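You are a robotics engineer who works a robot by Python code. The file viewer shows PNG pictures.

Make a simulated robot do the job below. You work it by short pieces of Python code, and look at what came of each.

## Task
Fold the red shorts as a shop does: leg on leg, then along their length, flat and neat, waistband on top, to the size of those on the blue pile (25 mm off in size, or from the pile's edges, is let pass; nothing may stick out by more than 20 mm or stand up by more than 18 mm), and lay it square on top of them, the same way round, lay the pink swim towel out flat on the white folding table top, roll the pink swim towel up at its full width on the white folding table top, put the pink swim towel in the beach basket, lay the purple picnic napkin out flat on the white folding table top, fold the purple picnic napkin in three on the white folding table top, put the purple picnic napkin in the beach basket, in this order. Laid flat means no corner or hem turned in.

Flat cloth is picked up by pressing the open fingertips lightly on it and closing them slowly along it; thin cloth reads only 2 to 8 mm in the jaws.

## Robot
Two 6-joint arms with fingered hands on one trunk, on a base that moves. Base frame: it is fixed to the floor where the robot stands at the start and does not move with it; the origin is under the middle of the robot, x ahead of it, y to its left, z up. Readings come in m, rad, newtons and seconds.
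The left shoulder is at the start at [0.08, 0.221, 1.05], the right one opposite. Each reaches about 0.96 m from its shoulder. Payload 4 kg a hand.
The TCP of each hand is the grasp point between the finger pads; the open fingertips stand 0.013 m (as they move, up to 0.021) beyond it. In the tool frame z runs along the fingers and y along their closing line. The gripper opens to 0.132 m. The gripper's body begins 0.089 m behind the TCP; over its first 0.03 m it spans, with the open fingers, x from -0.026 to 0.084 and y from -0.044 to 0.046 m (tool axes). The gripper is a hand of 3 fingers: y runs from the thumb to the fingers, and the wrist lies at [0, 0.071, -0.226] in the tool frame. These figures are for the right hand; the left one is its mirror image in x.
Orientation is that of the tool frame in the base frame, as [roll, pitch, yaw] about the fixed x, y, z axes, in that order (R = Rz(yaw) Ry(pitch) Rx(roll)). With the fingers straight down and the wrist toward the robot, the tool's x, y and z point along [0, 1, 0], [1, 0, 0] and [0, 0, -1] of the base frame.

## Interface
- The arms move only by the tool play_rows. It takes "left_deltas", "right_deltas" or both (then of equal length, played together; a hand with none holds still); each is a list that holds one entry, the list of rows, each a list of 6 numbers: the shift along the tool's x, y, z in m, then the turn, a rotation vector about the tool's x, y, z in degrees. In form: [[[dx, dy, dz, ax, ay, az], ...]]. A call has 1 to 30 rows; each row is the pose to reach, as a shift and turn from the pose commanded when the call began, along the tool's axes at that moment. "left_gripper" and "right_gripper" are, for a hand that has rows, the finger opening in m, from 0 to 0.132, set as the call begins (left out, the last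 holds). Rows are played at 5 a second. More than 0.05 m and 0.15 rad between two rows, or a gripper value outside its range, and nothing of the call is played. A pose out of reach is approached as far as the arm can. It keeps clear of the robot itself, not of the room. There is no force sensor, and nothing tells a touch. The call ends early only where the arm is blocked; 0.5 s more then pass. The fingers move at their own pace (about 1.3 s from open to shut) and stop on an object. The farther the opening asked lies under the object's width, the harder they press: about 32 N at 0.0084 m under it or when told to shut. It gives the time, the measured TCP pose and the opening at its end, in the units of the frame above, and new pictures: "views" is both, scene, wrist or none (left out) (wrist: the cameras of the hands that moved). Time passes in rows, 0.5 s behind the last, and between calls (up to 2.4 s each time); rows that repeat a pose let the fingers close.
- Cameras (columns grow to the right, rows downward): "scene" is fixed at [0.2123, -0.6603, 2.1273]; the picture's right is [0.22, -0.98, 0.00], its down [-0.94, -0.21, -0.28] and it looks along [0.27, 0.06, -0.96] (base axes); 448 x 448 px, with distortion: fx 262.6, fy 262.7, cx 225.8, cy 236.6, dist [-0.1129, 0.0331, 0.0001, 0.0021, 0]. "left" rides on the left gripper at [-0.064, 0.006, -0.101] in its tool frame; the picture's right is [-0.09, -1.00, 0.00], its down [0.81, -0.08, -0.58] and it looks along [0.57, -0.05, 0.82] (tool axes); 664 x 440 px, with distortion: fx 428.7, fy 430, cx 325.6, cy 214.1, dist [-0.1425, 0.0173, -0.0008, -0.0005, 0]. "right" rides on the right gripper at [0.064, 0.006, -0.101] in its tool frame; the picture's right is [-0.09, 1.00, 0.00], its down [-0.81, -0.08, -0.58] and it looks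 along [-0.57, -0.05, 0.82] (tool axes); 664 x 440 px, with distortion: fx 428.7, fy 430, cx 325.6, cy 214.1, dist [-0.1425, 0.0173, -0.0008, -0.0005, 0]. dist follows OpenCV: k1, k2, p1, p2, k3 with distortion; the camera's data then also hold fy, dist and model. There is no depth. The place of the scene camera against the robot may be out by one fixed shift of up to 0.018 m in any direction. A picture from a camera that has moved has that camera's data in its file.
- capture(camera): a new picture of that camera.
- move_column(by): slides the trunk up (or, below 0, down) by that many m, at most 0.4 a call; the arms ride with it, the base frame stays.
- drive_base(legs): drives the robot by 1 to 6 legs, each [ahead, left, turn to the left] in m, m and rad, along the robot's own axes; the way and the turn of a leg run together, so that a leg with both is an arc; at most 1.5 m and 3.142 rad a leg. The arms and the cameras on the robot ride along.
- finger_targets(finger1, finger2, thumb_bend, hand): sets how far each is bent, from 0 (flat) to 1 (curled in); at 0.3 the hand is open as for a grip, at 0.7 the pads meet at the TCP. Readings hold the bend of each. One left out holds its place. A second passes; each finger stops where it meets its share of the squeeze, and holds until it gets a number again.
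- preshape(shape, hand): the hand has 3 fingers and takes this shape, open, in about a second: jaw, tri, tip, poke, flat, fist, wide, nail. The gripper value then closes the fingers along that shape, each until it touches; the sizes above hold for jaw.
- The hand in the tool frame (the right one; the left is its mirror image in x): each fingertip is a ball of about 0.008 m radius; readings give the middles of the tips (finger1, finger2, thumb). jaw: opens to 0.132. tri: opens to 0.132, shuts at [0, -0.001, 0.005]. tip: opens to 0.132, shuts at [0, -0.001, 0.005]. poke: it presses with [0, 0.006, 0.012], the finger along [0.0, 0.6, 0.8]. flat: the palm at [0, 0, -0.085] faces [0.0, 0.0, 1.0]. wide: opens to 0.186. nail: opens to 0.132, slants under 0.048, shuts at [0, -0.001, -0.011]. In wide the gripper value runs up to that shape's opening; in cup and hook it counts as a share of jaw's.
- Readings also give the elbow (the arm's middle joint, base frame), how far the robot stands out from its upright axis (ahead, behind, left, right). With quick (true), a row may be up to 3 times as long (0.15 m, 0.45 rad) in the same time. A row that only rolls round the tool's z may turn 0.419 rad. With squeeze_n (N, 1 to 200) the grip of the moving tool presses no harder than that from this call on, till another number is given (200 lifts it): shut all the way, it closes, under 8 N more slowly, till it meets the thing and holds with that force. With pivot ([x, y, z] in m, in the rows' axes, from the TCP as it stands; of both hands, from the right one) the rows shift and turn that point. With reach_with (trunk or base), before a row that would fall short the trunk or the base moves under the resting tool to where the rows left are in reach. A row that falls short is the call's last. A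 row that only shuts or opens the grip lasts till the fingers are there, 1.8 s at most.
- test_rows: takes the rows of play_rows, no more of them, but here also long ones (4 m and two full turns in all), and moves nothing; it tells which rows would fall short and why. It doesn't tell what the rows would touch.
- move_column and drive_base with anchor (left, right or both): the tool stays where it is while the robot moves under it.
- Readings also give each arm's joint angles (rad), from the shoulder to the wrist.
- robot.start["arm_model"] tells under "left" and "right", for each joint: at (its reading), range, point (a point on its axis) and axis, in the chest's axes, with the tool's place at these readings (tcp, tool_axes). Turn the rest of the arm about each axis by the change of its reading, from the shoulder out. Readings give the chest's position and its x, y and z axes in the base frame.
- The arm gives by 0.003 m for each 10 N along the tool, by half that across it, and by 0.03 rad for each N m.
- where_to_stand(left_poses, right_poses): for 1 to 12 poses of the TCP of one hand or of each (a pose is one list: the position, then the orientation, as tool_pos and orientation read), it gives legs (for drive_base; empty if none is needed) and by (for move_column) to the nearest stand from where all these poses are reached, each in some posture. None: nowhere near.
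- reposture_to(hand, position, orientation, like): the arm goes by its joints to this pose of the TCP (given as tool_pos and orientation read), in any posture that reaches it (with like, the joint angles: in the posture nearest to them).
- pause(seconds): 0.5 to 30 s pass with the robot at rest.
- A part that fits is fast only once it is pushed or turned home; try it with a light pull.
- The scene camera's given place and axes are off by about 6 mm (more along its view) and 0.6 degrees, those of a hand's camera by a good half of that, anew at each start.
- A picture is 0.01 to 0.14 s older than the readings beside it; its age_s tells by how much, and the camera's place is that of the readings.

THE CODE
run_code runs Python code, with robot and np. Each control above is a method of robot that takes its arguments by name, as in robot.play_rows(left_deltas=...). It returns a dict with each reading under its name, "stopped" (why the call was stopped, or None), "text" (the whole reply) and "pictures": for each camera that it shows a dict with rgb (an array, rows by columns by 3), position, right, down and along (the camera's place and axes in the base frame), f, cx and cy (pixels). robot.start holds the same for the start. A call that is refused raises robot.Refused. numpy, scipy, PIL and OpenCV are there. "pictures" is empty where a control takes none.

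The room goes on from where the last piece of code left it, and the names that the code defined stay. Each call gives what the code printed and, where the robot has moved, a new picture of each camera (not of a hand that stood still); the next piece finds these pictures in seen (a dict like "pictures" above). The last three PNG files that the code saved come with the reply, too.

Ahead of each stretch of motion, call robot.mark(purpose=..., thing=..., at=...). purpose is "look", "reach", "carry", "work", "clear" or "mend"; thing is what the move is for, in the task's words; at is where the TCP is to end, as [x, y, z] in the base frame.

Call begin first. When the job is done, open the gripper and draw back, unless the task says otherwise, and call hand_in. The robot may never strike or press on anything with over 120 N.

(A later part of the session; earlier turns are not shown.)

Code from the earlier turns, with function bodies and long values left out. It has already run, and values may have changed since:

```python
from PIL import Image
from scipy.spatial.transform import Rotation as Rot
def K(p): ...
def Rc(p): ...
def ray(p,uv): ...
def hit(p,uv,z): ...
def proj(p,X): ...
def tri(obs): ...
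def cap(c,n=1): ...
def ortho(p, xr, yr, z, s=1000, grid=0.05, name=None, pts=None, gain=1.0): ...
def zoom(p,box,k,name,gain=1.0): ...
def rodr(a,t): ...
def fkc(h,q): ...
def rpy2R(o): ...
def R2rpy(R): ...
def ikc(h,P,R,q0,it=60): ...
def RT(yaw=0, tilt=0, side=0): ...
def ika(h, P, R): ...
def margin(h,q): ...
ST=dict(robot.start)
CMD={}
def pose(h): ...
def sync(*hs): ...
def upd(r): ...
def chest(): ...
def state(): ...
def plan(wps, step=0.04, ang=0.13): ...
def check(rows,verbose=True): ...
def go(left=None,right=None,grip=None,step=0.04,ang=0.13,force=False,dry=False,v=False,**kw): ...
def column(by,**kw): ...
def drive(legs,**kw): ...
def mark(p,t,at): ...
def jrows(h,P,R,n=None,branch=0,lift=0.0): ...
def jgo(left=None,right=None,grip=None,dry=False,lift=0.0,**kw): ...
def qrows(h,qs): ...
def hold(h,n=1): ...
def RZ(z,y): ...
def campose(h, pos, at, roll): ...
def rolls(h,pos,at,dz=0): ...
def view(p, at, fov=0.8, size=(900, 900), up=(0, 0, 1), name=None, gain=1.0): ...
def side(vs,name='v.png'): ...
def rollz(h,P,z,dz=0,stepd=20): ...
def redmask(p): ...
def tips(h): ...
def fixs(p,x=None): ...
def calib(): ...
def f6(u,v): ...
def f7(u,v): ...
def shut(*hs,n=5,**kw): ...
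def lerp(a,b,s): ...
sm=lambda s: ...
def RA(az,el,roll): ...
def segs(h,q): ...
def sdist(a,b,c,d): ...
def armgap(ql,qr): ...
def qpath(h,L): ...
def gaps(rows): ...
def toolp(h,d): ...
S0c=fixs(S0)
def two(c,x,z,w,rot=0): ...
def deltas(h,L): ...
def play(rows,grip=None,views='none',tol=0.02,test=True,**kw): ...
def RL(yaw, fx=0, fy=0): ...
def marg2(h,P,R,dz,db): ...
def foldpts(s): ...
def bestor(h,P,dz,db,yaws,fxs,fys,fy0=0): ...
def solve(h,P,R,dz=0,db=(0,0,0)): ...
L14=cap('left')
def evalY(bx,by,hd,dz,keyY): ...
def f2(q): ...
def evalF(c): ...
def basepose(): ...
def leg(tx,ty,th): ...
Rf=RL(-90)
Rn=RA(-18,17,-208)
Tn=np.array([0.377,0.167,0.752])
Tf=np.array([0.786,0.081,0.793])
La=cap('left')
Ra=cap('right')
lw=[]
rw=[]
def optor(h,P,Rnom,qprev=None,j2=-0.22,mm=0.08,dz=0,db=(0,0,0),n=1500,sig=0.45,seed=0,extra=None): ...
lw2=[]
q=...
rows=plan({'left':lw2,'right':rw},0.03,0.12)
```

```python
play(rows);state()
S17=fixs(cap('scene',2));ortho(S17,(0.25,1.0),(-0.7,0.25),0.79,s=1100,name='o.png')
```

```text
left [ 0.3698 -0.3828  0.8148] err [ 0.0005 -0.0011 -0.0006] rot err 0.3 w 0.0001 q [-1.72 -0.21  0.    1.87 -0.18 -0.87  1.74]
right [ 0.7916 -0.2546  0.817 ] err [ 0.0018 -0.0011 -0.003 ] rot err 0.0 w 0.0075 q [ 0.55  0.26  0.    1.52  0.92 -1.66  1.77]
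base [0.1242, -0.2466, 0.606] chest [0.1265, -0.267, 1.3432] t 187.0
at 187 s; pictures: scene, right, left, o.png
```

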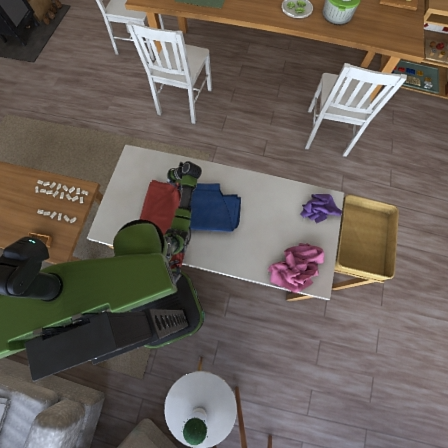

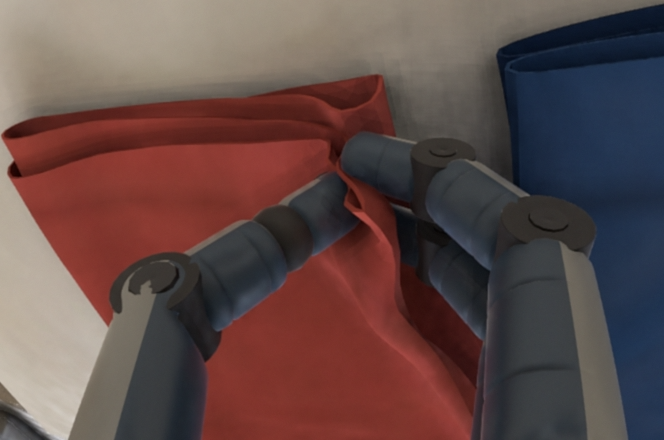

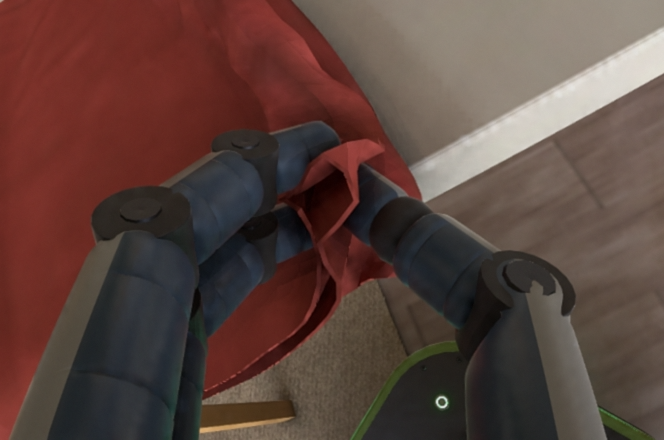

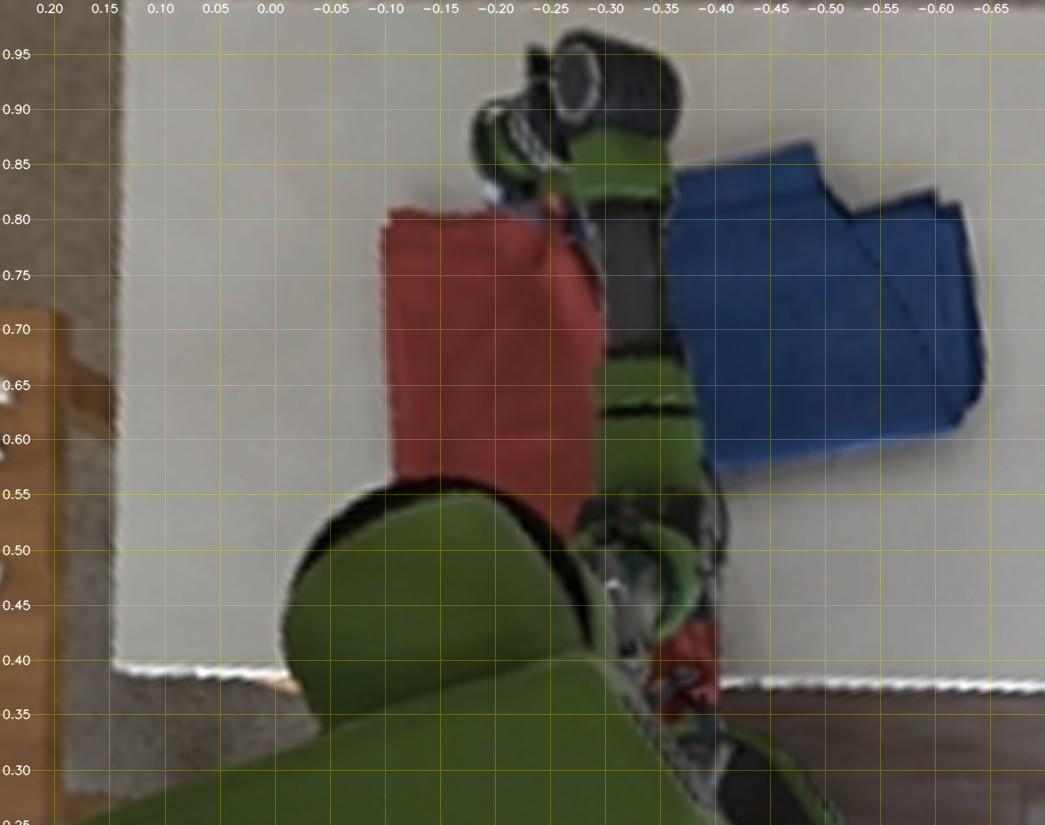

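```python
Rl=CMD['left'][1];Rr=CMD['right'][1]
go(left=[[0.374,-0.386,0.80]],right=[[0.799,-0.251,0.812]],step=0.008)
mark('clear','red shorts',[0.80,-0.26,0.9])
Pl=CMD['left'][0];Pr=CMD['right'][0]
play({'left':[(Pl,Rl)]*3,'right':[(Pr+[0,0.003,0.001],Rr),(Pr+[0,0.004,0.004],Rr),(Pr+[0,0.002,0.01],Rr)]},grip={'left':0.03,'right':0.026})
go(left=[Pl+[-0.03,-0.01,0.018],Pl+[-0.04,-0.0,0.06]],right=[Pr+[0.003,-0.016,0.028],Pr+[0.005,-0.02,0.075]],step=0.015)
state()
```

```text
left [ 0.3353 -0.3848  0.86  ] err [ 0.0013  0.0012 -0.    ] rot err 0.3 w 0.0301 q [-1.83 -0.23  0.    2.02 -0.25 -1.02  1.84]
right [ 0.8038 -0.2704  0.8844] err [-0.0002  0.0006 -0.0026] rot err 0.1 w 0.0253 q [ 0.58  0.32  0.    1.63  0.94 -1.78  1.89]
base [0.1242, -0.2466, 0.606] chest [0.1263, -0.2669, 1.3431] t 191.6
at 192 s; pictures: scene, right, left
```

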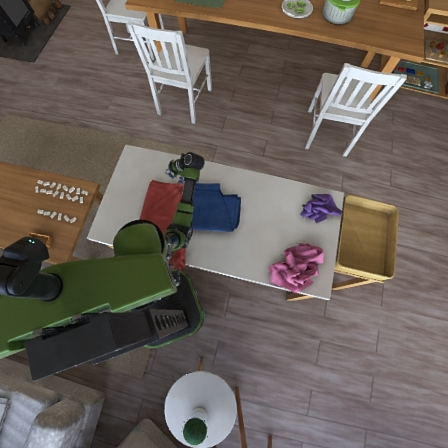

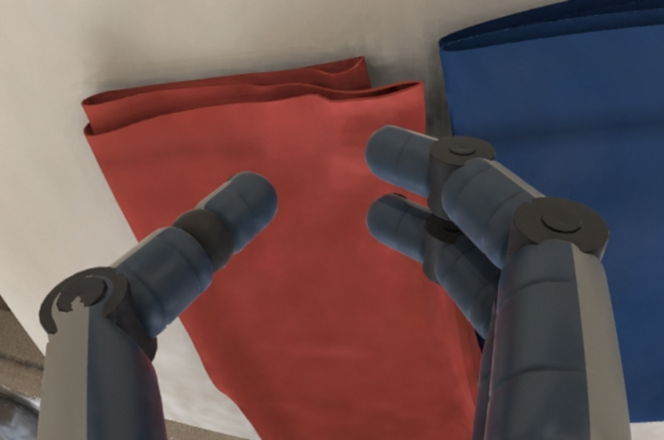

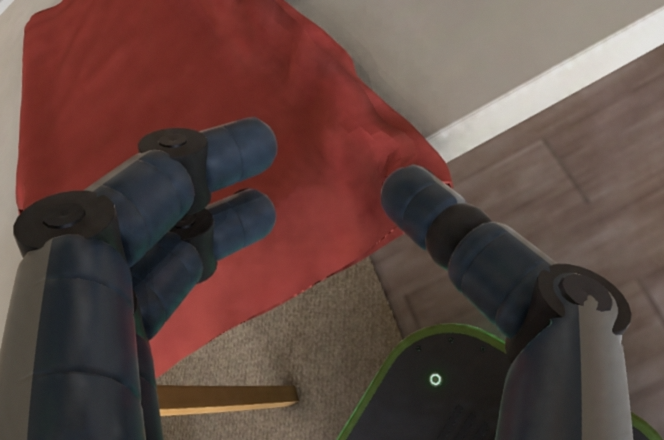

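```python
R18=cap('right');L18=cap('left')
a=ortho(R18,(0.3,0.88),(-0.46,-0.05),0.79,s=1500,gain=1.3);b=ortho(L18,(0.3,0.88),(-0.46,-0.05),0.79,s=1500,gain=1.3);side([a,b],'o.png')
zoom(R18,(60,0,520,180),3.2,'r.png',1.4)
```

```text
at 192 s; pictures: o.png, r.png
```

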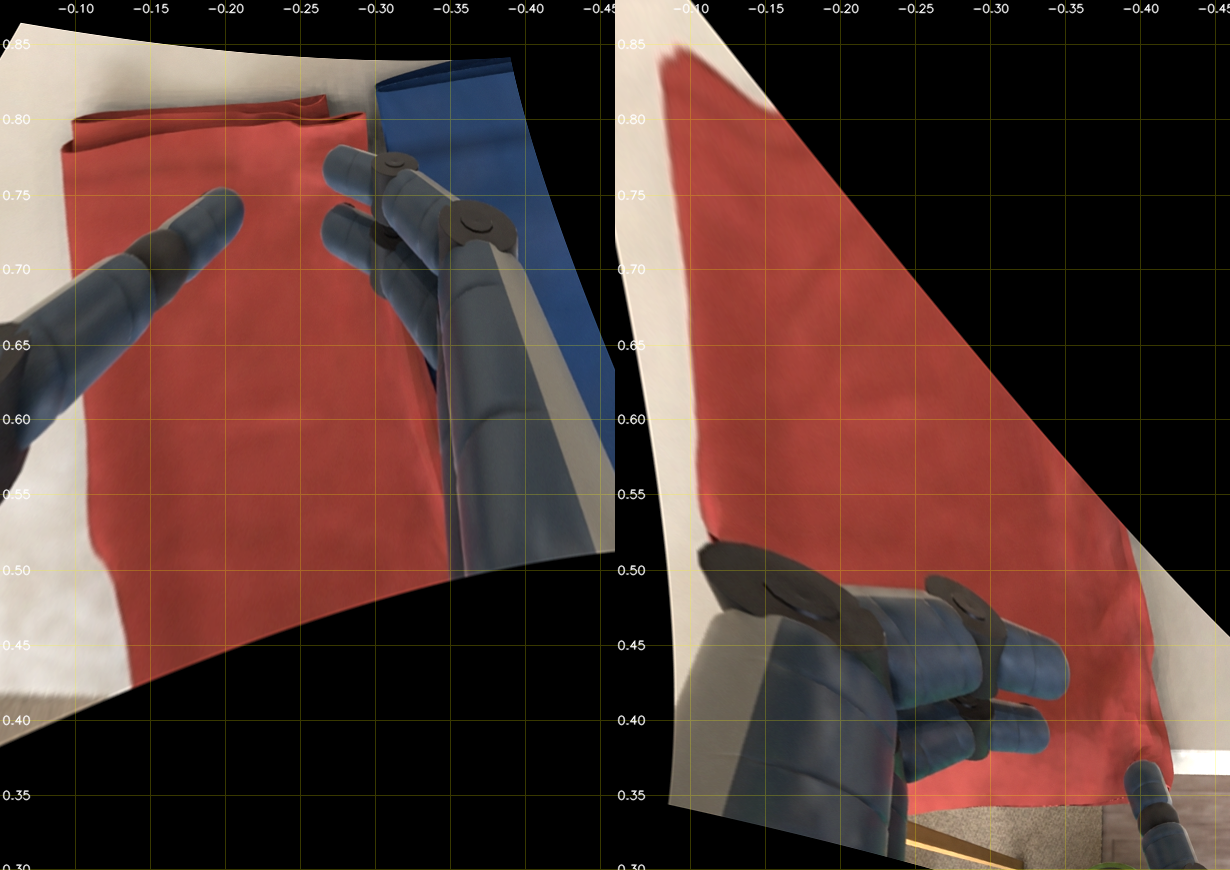

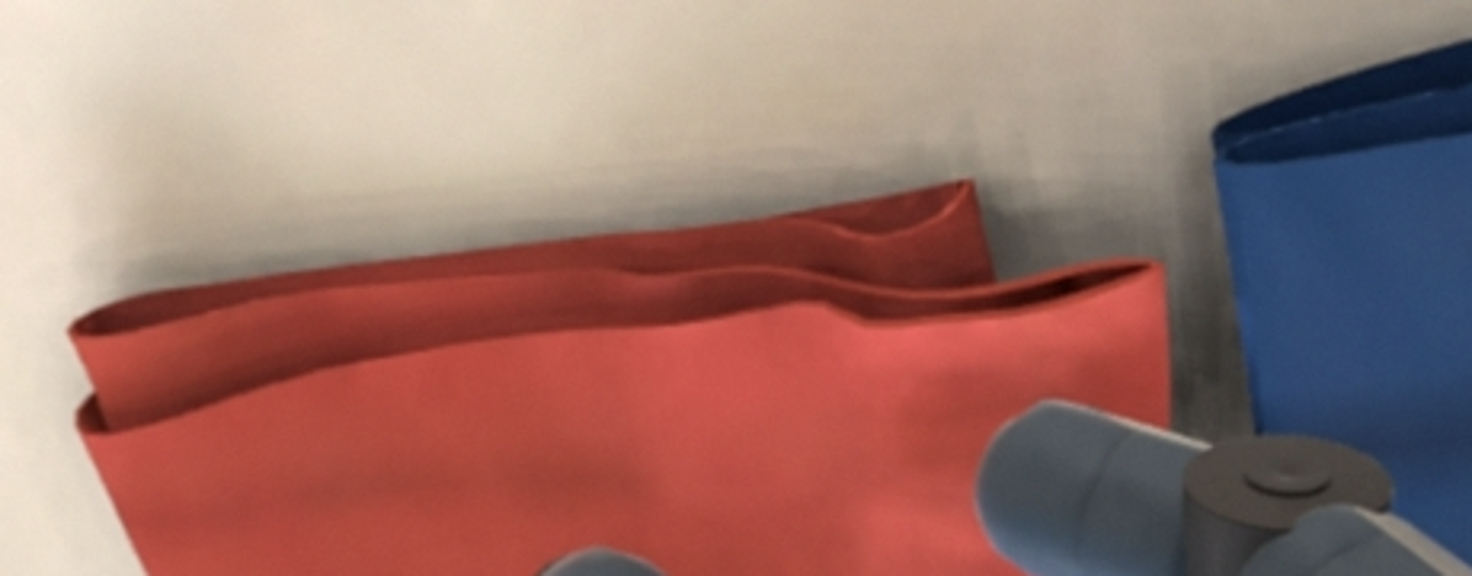

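```python
mark('reach','red shorts',[0.62,0.08,1.05])
lw=[([0.39,-0.25,0.93],RA(-20,50,-95)),([0.47,-0.05,0.98],RA(-10,72,-150)),([0.50,0.14,1.03],RT(185))]
rw=[([0.79,-0.26,0.93],RL(-100,0,5)),([0.75,-0.22,0.98],RL(-120)),([0.72,-0.15,1.02],RL(-125))]
go(left=lw,right=rw,grip={'left':0.132,'right':0.132},v=True)
drive([leg(0.16,-0.27,0.15)]);state();print(basepose())
S19=fixs(cap('scene',2));L19=cap('left');R19=cap('right')
a=ortho(L19,(0.3,0.9),(-0.5,-0.03),0.792,s=1500,gain=1.2);b=ortho(S19,(0.3,0.9),(-0.7,-0.03),0.792,s=1500,gain=1.3);side([a,b],'o.png')
```

```text
chk left n 23 margin 0.07 elbowz 0.96 jump 0.17 qend [-0.16  0.36  0.    2.13  0.25 -1.82  2.94]  []
chk right n 23 margin 0.16 elbowz 0.99 jump 0.06 qend [ 0.11  0.37  0.    2.1   0.29 -1.82  2.84]  []
left [ 0.6666 -0.0652  1.0261] err [0. 0. 0.] rot err 0.0 w 0.1313 q [-0.14  0.33  0.    2.16  0.26 -1.81  2.93]
right [ 0.7378 -0.4234  1.0161] err [0. 0. 0.] rot err 0.0 w 0.132 q [ 0.09  0.34  0.    2.13  0.28 -1.81  2.84]
base [0.1521, -0.2524, 0.147] chest [0.161, -0.2773, 1.3438] t 199.4
[ 0.161  -0.2773  0.1492]
at 199 s; pictures: scene, right, left, o.png
```

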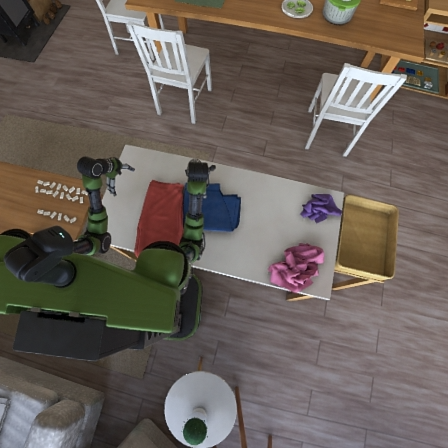

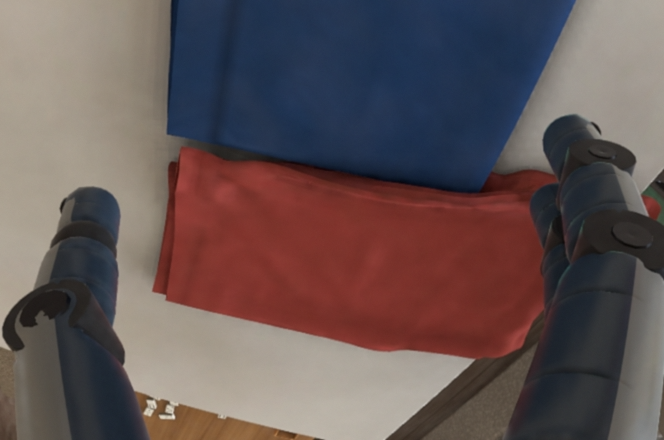

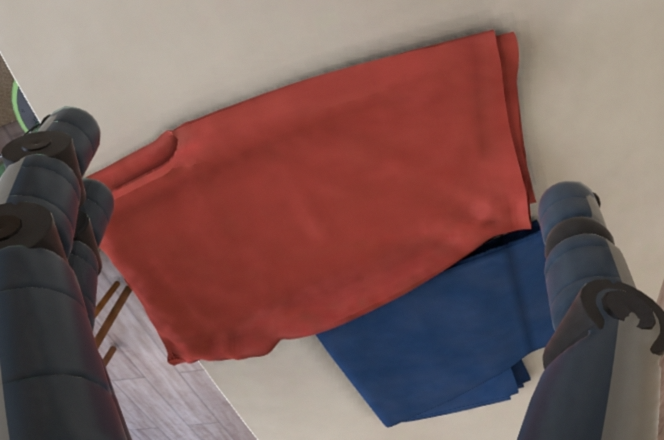

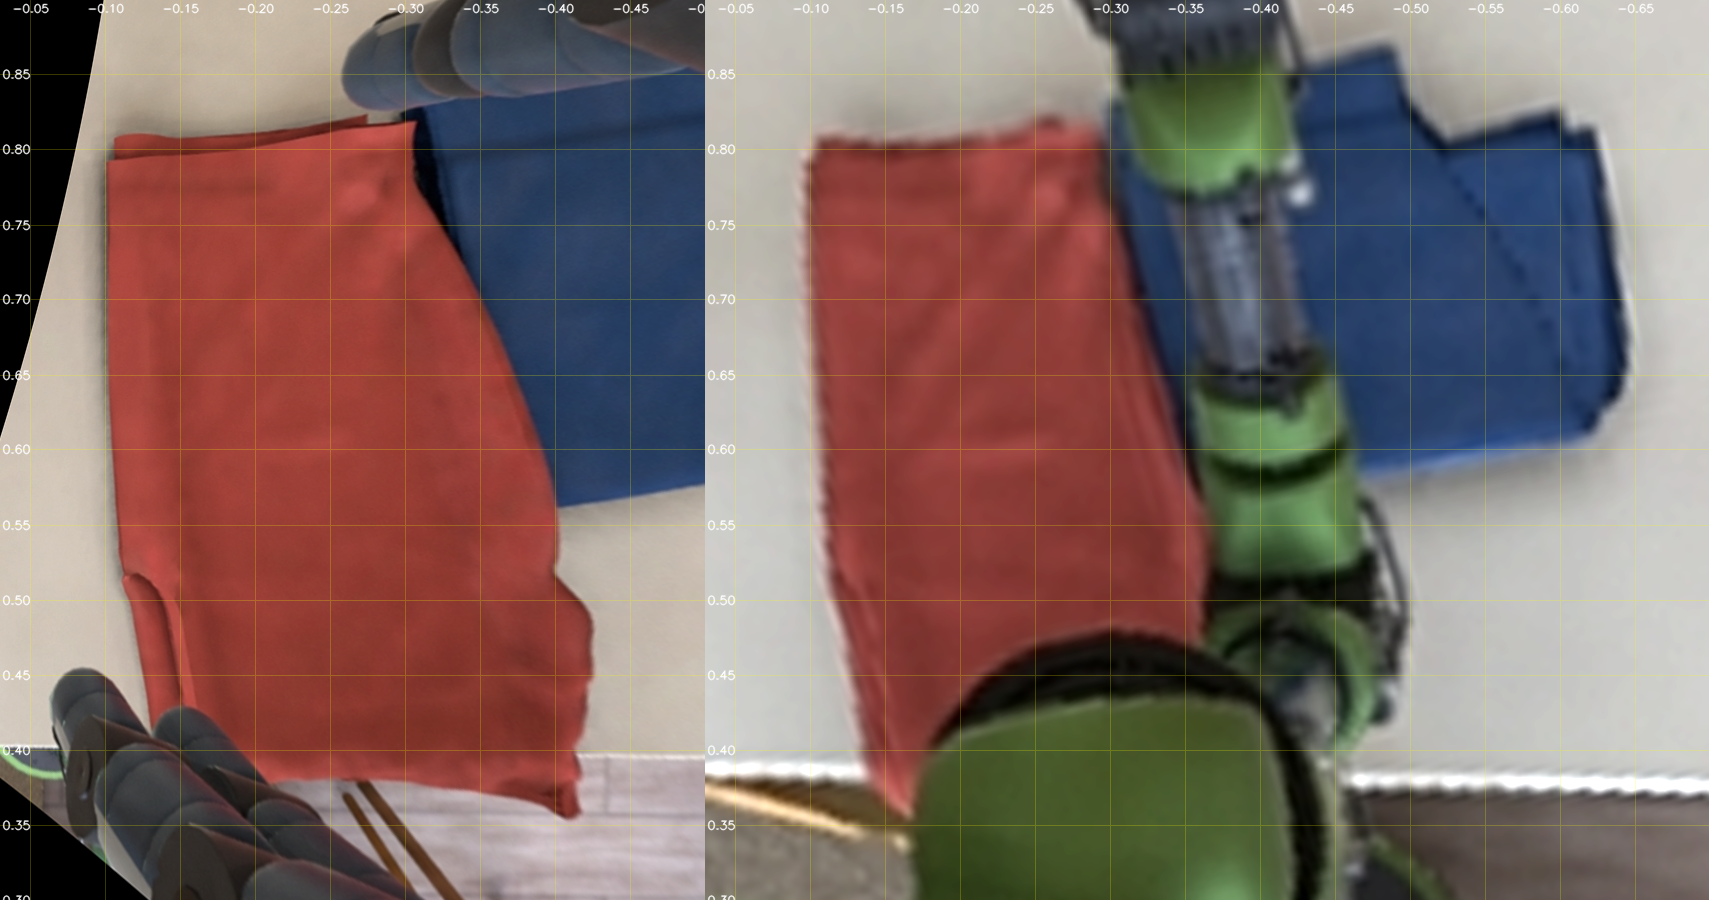

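```python
print('FL',tri([(R18,[60+1222/3.2,160/3.2]),(R19,[167,133.5])]))
print('NL',tri([(L19,[317,334]),(R19,[479,193])]),tri([(L14,[330+424/5,280+588/5]),(L19,[317,334])]))
print('NR',tri([(L19,[387,427]),(S19,np.array([692,672])/11+[170,170]-.5)]))
zoom(L19,(300,300,580,440),5,'l.png',1.6)
for z in (0.805,0.815,0.825): print(z,hit(L19,[[387,427],[317,334]],z),hit(S19,np.array([692,672])/11+[170,170]-.5,z))
```

```text
FL (array([ 0.8241, -0.302 ,  0.8071]), [array([ 1.5, -1.9]), array([0.6, 1. ])])
NL (array([ 0.5756, -0.3635,  0.8247]), [array([ 0., -0.]), array([0., 0.])]) (array([ 0.5491, -0.4484,  0.7529]), [array([ 0.3, -0.2]), array([-0.5,  0.2])])
NR (array([ 0.6083, -0.623 ,  0.8079]), [array([-0.5, -0.2]), array([ 0.1, -0.2])])
0.805 [[ 0.6084 -0.6294  0.805 ]
 [ 0.5685 -0.3868  0.805 ]] [ 0.6083 -0.6227  0.805 ]
0.815 [[ 0.6107 -0.6101  0.815 ]
 [ 0.5721 -0.375   0.815 ]] [ 0.6052 -0.623   0.815 ]
0.825 [[ 0.6131 -0.5909  0.825 ]
 [ 0.5756 -0.3632  0.825 ]] [ 0.6021 -0.6234  0.825 ]
at 199 s; pictures: l.png
```

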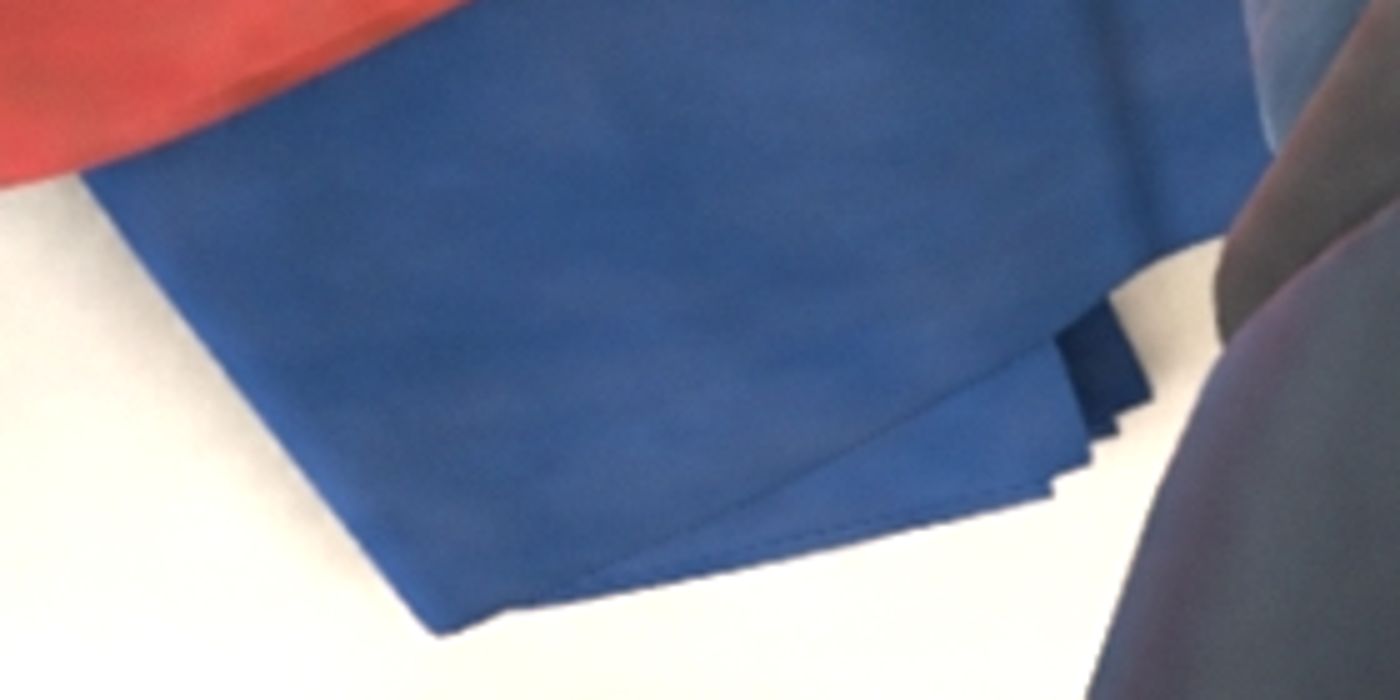

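```python
Rp=RT(-100,0,0);print(solve('right',[0.56,-0.59,0.81],Rp),solve('right',[0.56,-0.59,0.88],Rp))
mark('mend','blue pile',[0.563,-0.588,0.811])
go(right=[([0.62,-0.54,0.93],RT(-125)),([0.56,-0.588,0.86],RT(-105,0,0))],grip={'right':0.0},v=True)
R20=cap('right')
```

```text
(array([ 0.7258, -0.1048,  0.    ,  2.0279,  0.7342, -2.0864,  1.4885]), np.float64(-0.07931885607280131)) (array([ 0.723 , -0.0399,  0.    ,  2.1778,  0.8366, -2.237 ,  1.6735]), np.float64(-0.2298660877681682))
chk right n 8 margin -0.13 elbowz 0.96 jump 0.19 qend [ 0.73 -0.08  0.    2.16  0.8  -2.14  1.68] BAD [(5, [0.58, -0.01, 0.0, 2.24, 0.77, -2.01, 2.05]), (6, [0.66, -0.05, 0.0, 2.2, 0.8, -2.07, 1.87]), (7, [0.73, -0.08, 0.0, 2.16, 0.8, -2.14, 1.68])]
Traceback (most recent call last):
  File "code87", line 4, in <module>
    go(right=[([0.62,-0.54,0.93],RT(-125)),([0.56,-0.588,0.86],RT(-105,0,0))],grip={'right':0.0},v=True)
    ~~^^^^^^^^^^^^^^^^^^^^^^^^^^^^^^^^^^^^^^^^^^^^^^^^^^^^^^^^^^^^^^^^^^^^^^^^^^^^^^^^^^^^^^^^^^^^^^^^^^
  File "code7", line 78, in go
    if not ok and not force: raise RuntimeError('plan not reachable')
                             ^^^^^^^^^^^^^^^^^^^^^^^^^^^^^^^^^^^^^^^^
RuntimeError: plan not reachable
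at 199 s; pictures: none, as the robot has not moved
```

```python
Rp=RL(-118,20,0);print(solve('right',[0.56,-0.59,0.81],Rp),solve('right',[0.56,-0.59,0.86],Rp))
go(right=[([0.62,-0.54,0.93],RL(-130,10)),([0.555,-0.588,0.85],Rp)],grip={'right':0.0},v=True)
R20=cap('right');print(tips('right'))
S20=fixs(cap('scene',2));ortho(S20,(0.5,0.92),(-0.7,-0.25),0.81,s=1800,gain=1.4,name='o.png')
```

```text
(array([ 0.9107, -0.3369,  0.    ,  2.1542,  0.9095, -1.7097,  1.3603]), np.float64(0.29738361504209365)) (array([ 0.9086, -0.3078,  0.    ,  2.2811,  0.9325, -1.8027,  1.4878]), np.float64(0.20441789005697975))
chk right n 8 margin 0.21 elbowz 0.96 jump 0.24 qend [ 0.92 -0.33  0.    2.27  0.93 -1.79  1.45]  []
[[ 0.5441 -0.6356  0.8404]
 [ 0.5234 -0.6231  0.8345]
 [ 0.5787 -0.5398  0.8541]]
at 202 s; pictures: scene, right, o.png
```

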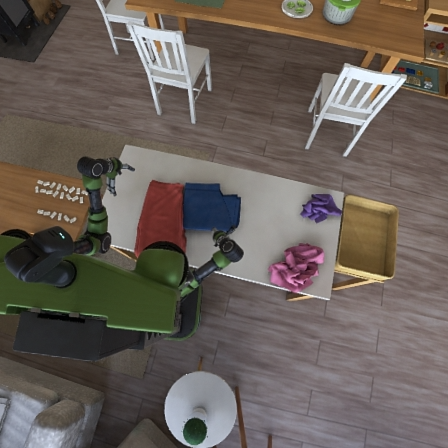

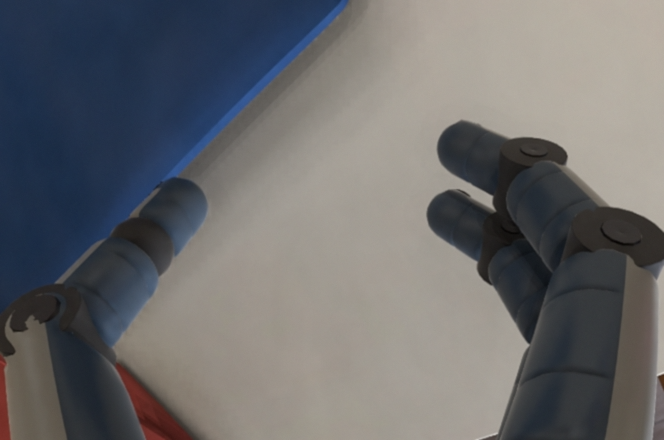

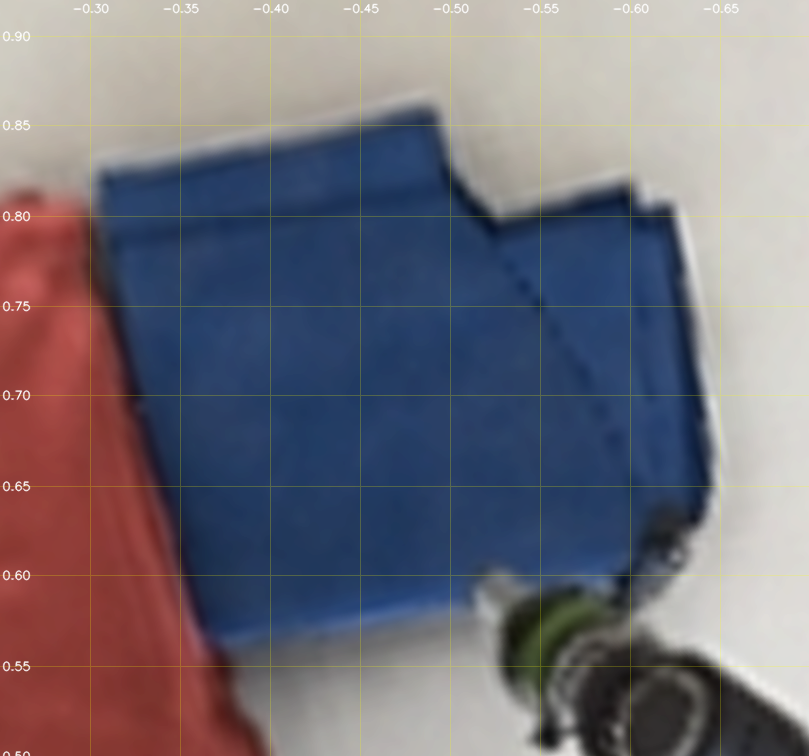

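```python
r=upd(robot.capture(camera='right'));print(r['text'][:900]);R20=r['pictures']['right']
print(hit(R20,[[350,2],[260,92],[185,168]],0.805))
Image.fromarray(R20['rgb']).save('r.png')
```

```text
taken
[[ 0.6017 -0.6183  0.805 ]
 [ 0.5932 -0.573   0.805 ]
 [ 0.5855 -0.5275  0.805 ]]
at 204 s; pictures: r.png
```

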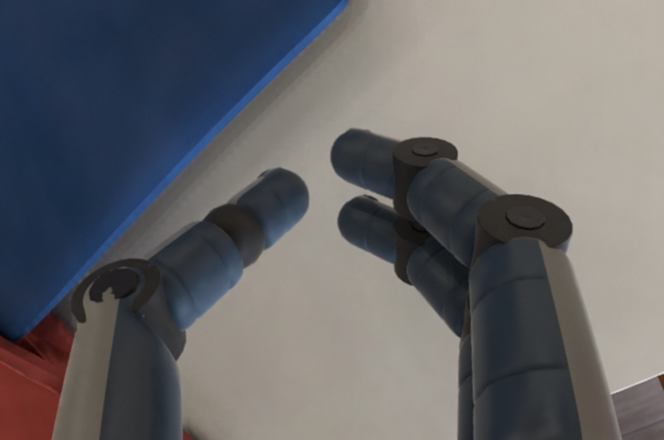

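```python
go(right=[[0.562,-0.582,0.809]],step=0.012);print(ST['right_gripper_width'],tips('right'))
go(right=[[0.579,-0.586,0.809],[0.603,-0.597,0.809]],step=0.006)
print(tips('right'));R21=cap('right')
go(right=[[0.585,-0.592,0.83],([0.60,-0.58,0.90],RL(-135,12)),([0.70,-0.52,1.02],RT(-160))],grip={'right':0.132})
S21=fixs(cap('scene',2));a=ortho(S21,(0.5,0.92),(-0.7,-0.25),0.81,s=1800,gain=1.4);b=ortho(S0c,(0.5,0.92),(-0.7,-0.25),0.81,s=1800,gain=1.4);side([a,b],'o.png')
```

```text
0.0 [[ 0.5713 -0.5858  0.8113]
 [ 0.55   -0.5755  0.805 ]
 [ 0.558  -0.5828  0.8108]]
[[ 0.61   -0.6044  0.8081]
 [ 0.5904 -0.5936  0.8005]
 [ 0.5997 -0.5986  0.808 ]]
at 211 s; pictures: scene, right, o.png
```

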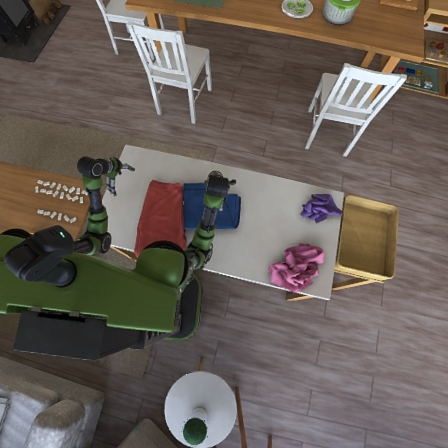

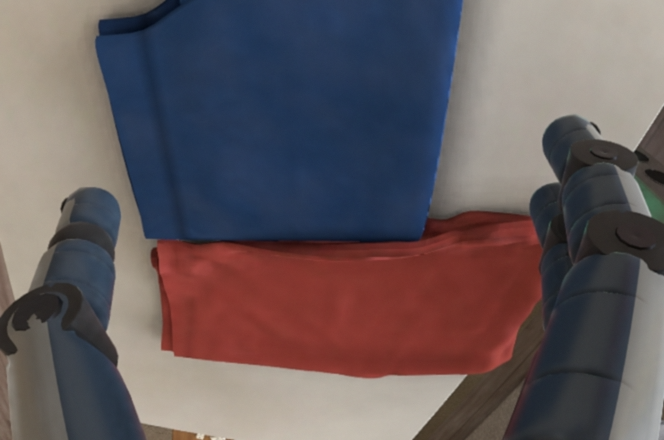

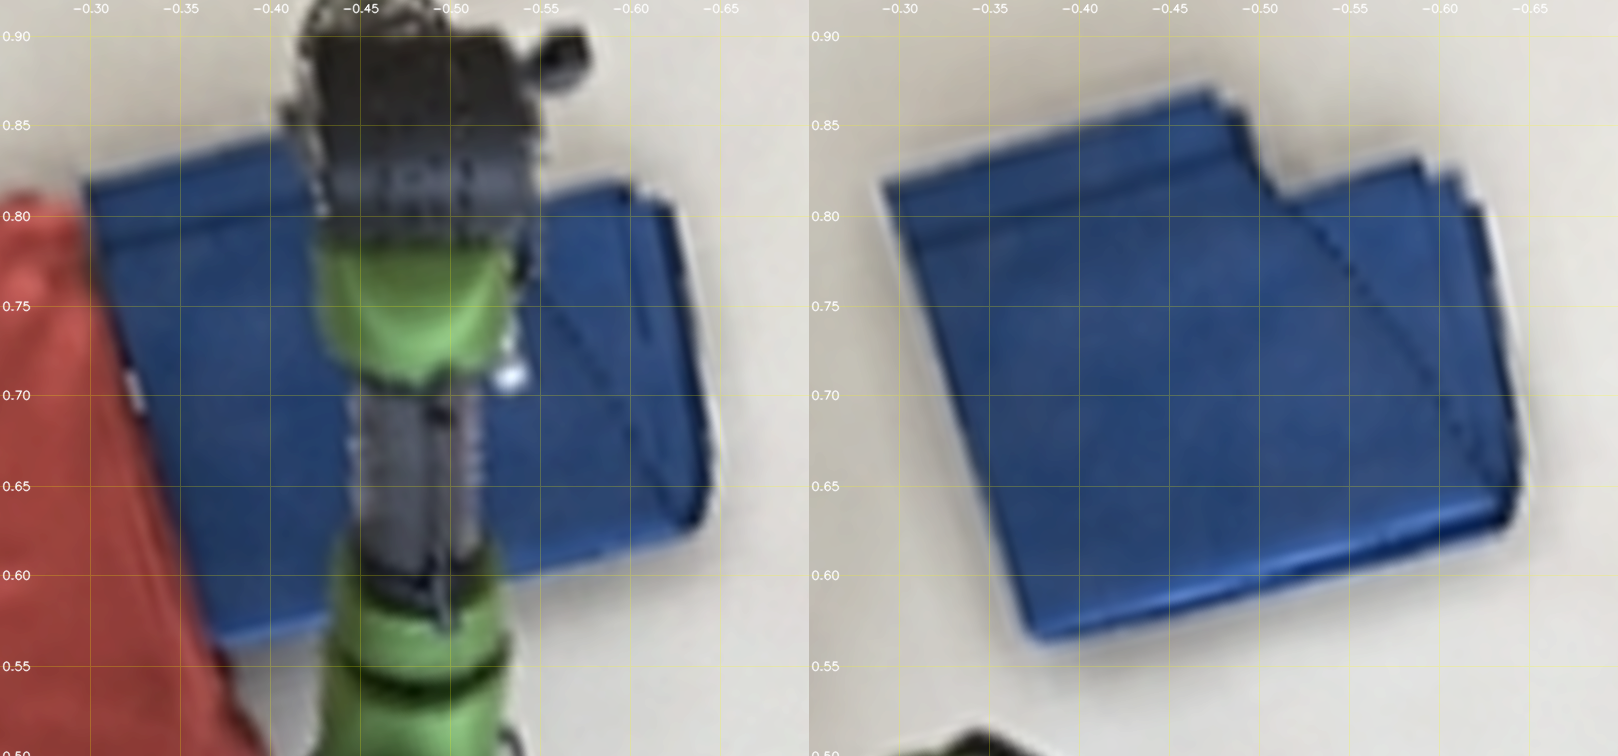

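```python
R22=cap('right',2)
print('pile FL,FR,NL,Nedge',hit(R22,[[145,238],[96,38],[421,241],[462,2]],0.811))
print(tri([(R22,[145,238]),(S21,proj(S21,[0.819,-0.296,0.81]))]),tri([(R22,[421,241]),(S21,proj(S21,[0.562,-0.372,0.81]))]))
Tl=np.array([0.772,-0.112,0.793]);Rl=RL(92,0,0);print(solve('left',Tl,Rl))
mark('reach','red shorts',Tl)
go(left=[([0.74,-0.09,0.93],RT(125)),(Tl+[0,0,0.05],Rl)],grip={'left':0.04},v=True)
L22=cap('left');ortho(L22,(0.68,0.85),(-0.22,-0.03),0.79,s=4000,grid=0.01,gain=1.3,name='o.png',pts=tips('left'))
```

```text
pile FL,FR,NL,Nedge [[ 0.8208 -0.2984  0.811 ]
 [ 0.8621 -0.4795  0.811 ]
 [ 0.5656 -0.3615  0.811 ]
 [ 0.6138 -0.5651  0.811 ]]
(array([ 0.8215, -0.2947,  0.8065]), [array([ 0.8, -0.2]), array([-0. , -0.1])]) (array([ 0.5645, -0.368 ,  0.8126]), [array([ 4., -4.]), array([-0.7, -0.7])])
(array([-0.1508,  0.532 ,  0.    ,  1.0931,  0.7206, -1.5854,  1.6303]), np.float64(0.4217193356190496))
chk left n 10 margin 0.18 elbowz 1.00 jump 0.13 qend [-0.15  0.53  0.    1.23  0.73 -1.69  1.72]  []
at 215 s; pictures: scene, left, o.png
```

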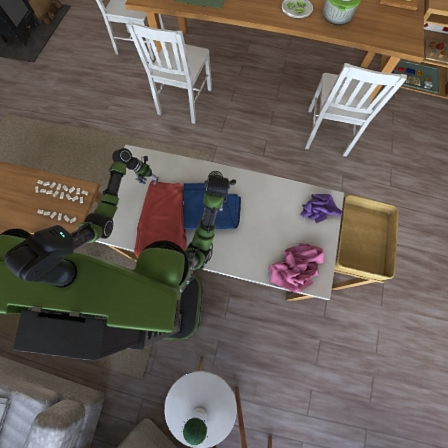

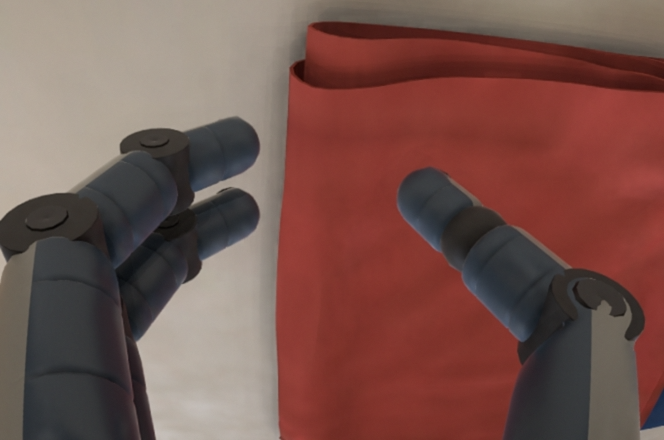

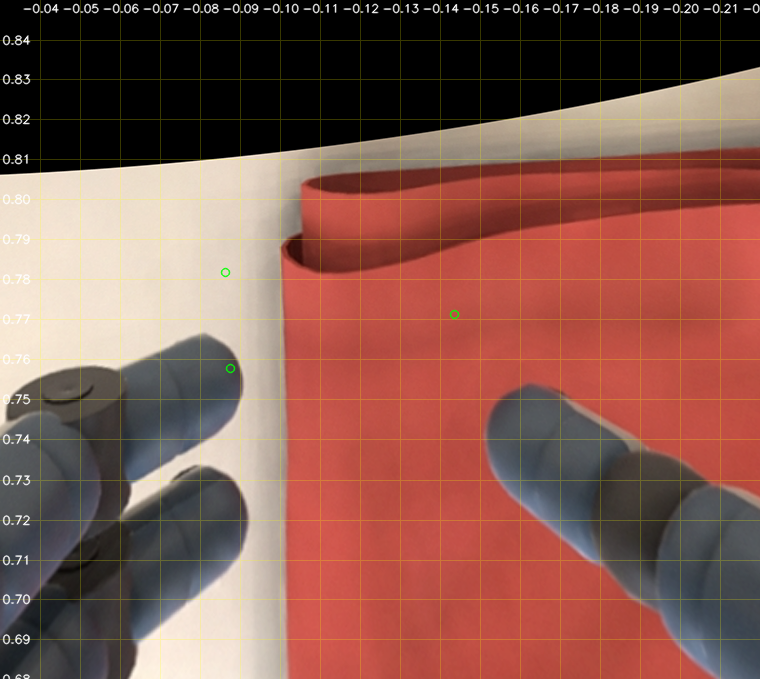

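```python
Tl=np.array([0.773,-0.106,0.794])
go(left=[Tl],step=0.015);print(pose('left')[0]-Tl)
shut('left',n=6)
go(left=[[0.773,-0.10,0.805],[0.773,-0.09,0.812]],step=0.006);print(ST['left_fingertips'])
R23=cap('right');ortho(R23,(0.5,0.88),(-0.4,-0.03),0.795,s=2200,grid=0.02,gain=1.3,name='o.png')
```

```text
[-0.0017 -0.0035  0.0038]
left w 0.0046 [[-0.0125, 0.0052, 0.007], [0.0118, 0.0039, 0.0072], [0.0001, -0.0223, 0.0053]]
[[-0.0118, 0.0012, 0.0043], [0.0117, 0.0003, 0.0044], [0.0005, -0.0159, 0.0013]]
at 220 s; pictures: scene, left, o.png
```

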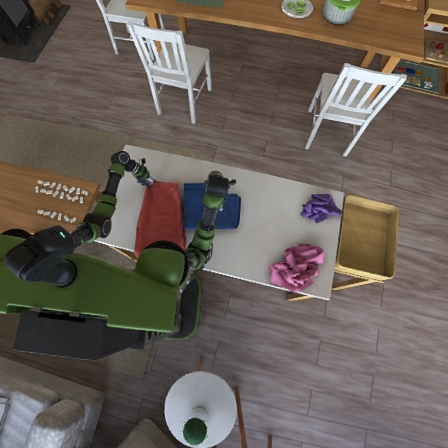

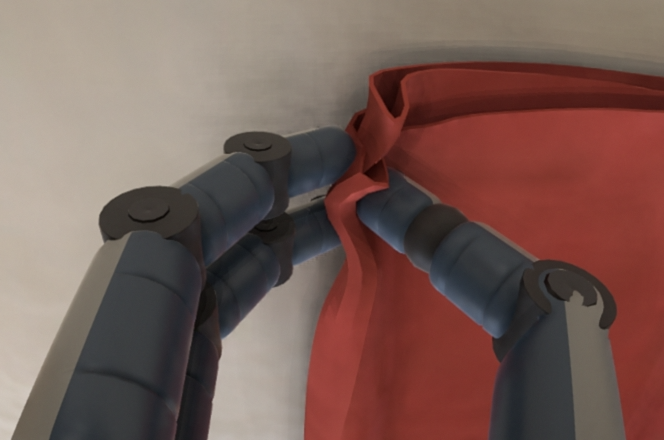

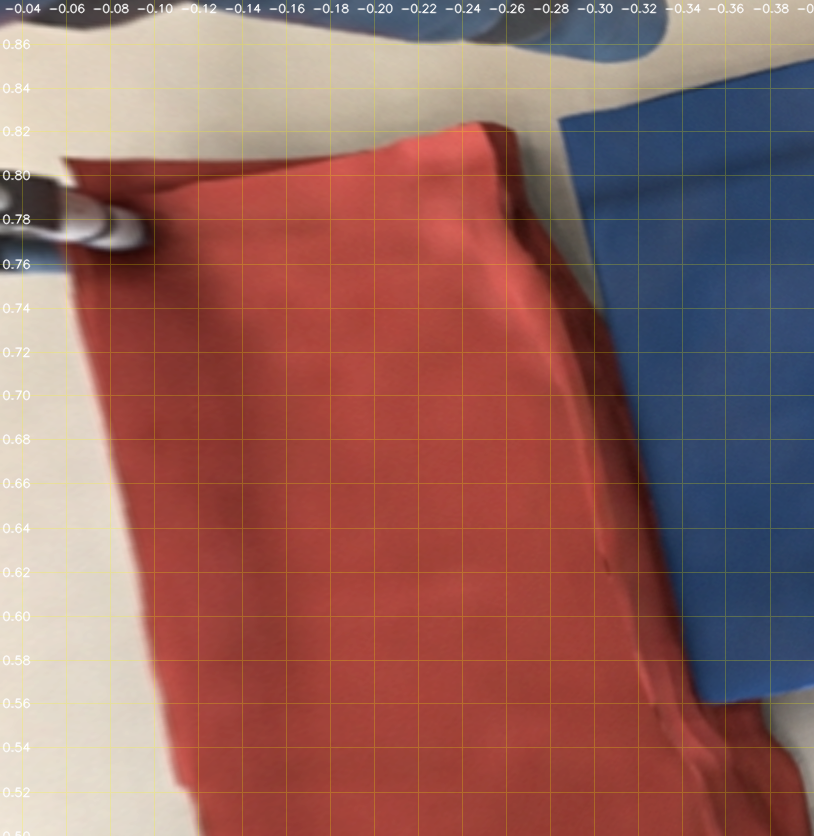

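```python
Tr=np.array([0.797,-0.24,0.794])
for psi in (-145,-155,-165,-172):
    print(psi,[ (fy,round(float(solve('right',Tr,RL(psi,0,fy))[0][6]),2)) for fy in (0,5,10,15)])
Rr=RL(-150,0,8)
mark('reach','red shorts',Tr)
rows=plan({'right':[([0.78,-0.33,0.93],RL(-150,0,5)),(Tr+[0,0,0.045],Rr)]});print(check(rows),gaps(rows).round(2))
```

```text
-145 [(0, 2.9), (5, 2.86), (10, 2.83), (15, 2.78)]
-155 [(0, 3.12), (5, 3.09), (10, 3.06), (15, 3.02)]
-165 [(0, -2.94), (5, -2.96), (10, -2.98), (15, -3.01)]
-172 [(0, -2.78), (5, -2.8), (10, -2.82), (15, -2.85)]
chk right n 10 margin 0.01 elbowz 0.98 jump 0.09 qend [-0.2   0.33  0.    1.53  0.21 -1.12  2.99]  []
True [0.32 0.29 0.25 0.22 0.18 0.15 0.13 0.11 0.08 0.06]
at 220 s; pictures: none, as the robot has not moved
```

```python
Rr=RL(-147,0,4)
go(right=[([0.78,-0.33,0.93],RL(-148,0,4)),(Tr+[0,0,0.045],Rr)],grip={'right':0.046},v=True)
R24=cap('right');L24=cap('left');ortho(R24,(0.70,0.87),(-0.33,-0.14),0.795,s=4000,grid=0.01,gain=1.3,name='o.png',pts=tips('right'))
```

```text
chk right n 10 margin 0.06 elbowz 0.98 jump 0.09 qend [-0.22  0.35  0.    1.51  0.18 -1.15  2.94]  []
at 223 s; pictures: scene, right, o.png
```

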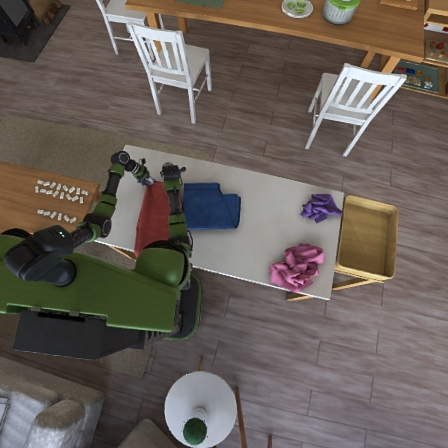

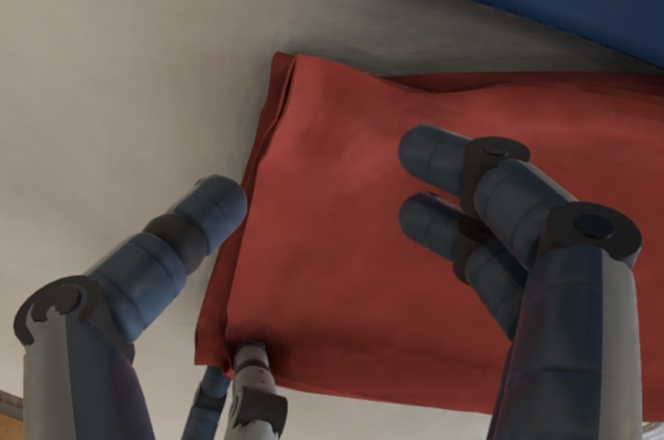

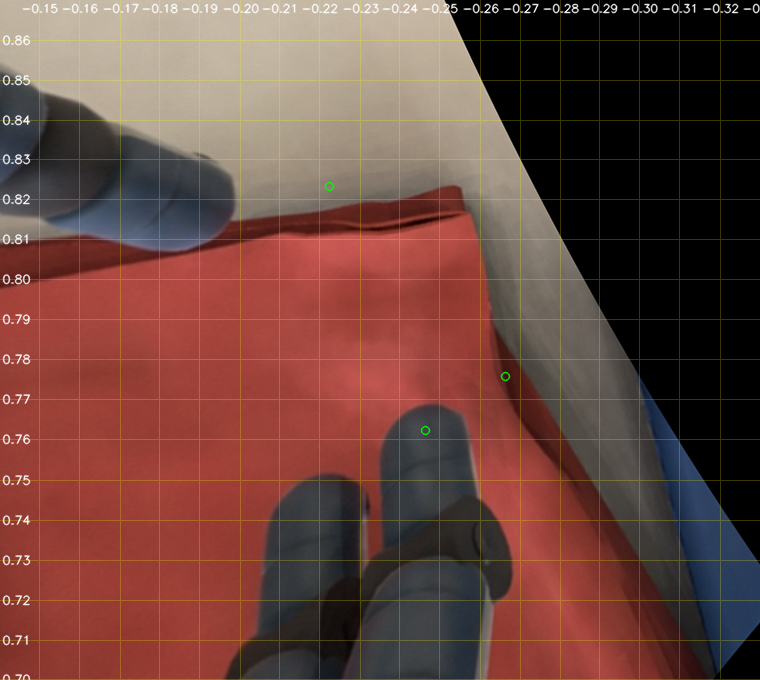

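```python
Tr=np.array([0.803,-0.235,0.793])
go(right=[Tr+[0,0,0.02],Tr],step=0.013);print(pose('right')[0]-Tr)
shut('right',n=7)
mark('work','red shorts',[0.78,-0.24,0.86])
go(left=[[0.77,-0.092,0.83],[0.755,-0.092,0.875]],right=[[0.80,-0.235,0.82],[0.785,-0.236,0.865]],step=0.015);print(ST['right_fingertips'],ST['left_fingertips'])
```

```text
[-0.0022 -0.0005  0.0072]
right w 0.0113 [[0.0121, 0.0242, 0.0031], [-0.0118, 0.0192, 0.0042], [-0.0009, 0.0042, -0.0002]]
[[0.0121, 0.0185, 0.0032], [-0.012, 0.0164, 0.0039], [-0.0004, 0.0058, -0.0022]] [[-0.0118, 0.0022, 0.0039], [0.0117, 0.0003, 0.0044], [0.0005, -0.0159, 0.0013]]
at 229 s; pictures: scene, right, left
```

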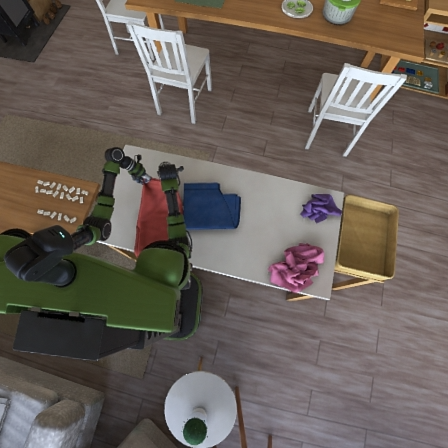

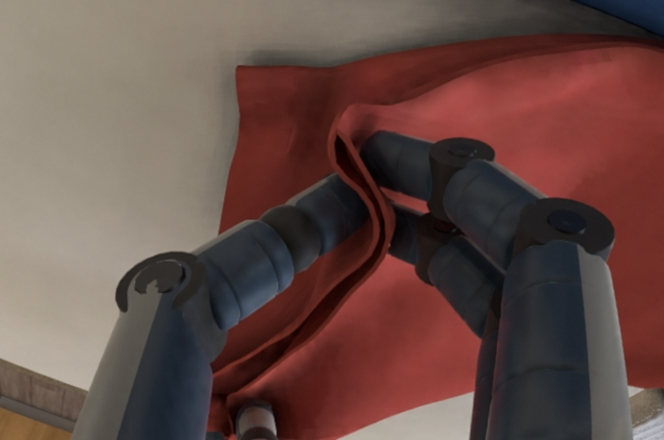

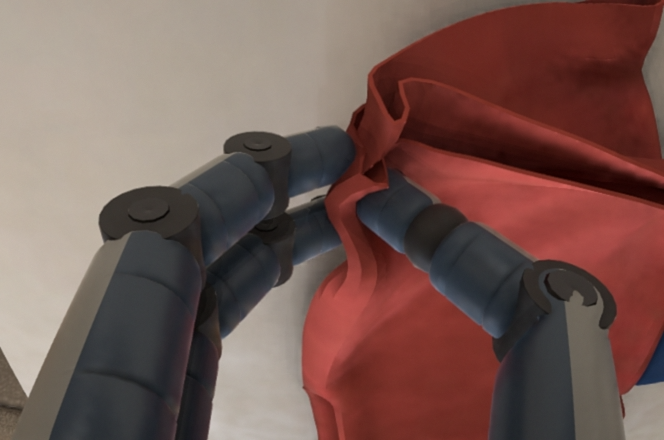

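```python
R25=cap('right');print('bottom corner',hit(R25,[[237,67],[222,220]],0.785))
mark('mend','red shorts',[0.795,-0.235,0.80])
go(left=[[0.768,-0.092,0.84],[0.773,-0.091,0.815]],right=[[0.788,-0.235,0.835],[0.795,-0.235,0.806]],step=0.015)
Pr,Rr=CMD['right']
play({'right':[(Pr+[0.005,0.003,0.002],Rr),(Pr+[0.012,0.007,0.006],Rr),(Pr+[0.014,0.007,0.016],Rr),(Pr+[0.012,0.003,0.035],Rr)]},grip={'right':0.046})
R24=cap('right');ortho(R24,(0.70,0.87),(-0.33,-0.14),0.788,s=4000,grid=0.01,gain=1.3,name='o.png',pts=tips('right'))
```

```text
bottom corner [[ 0.8222 -0.2249  0.785 ]
 [ 0.7997 -0.1397  0.785 ]]
at 232 s; pictures: scene, right, left, o.png
```

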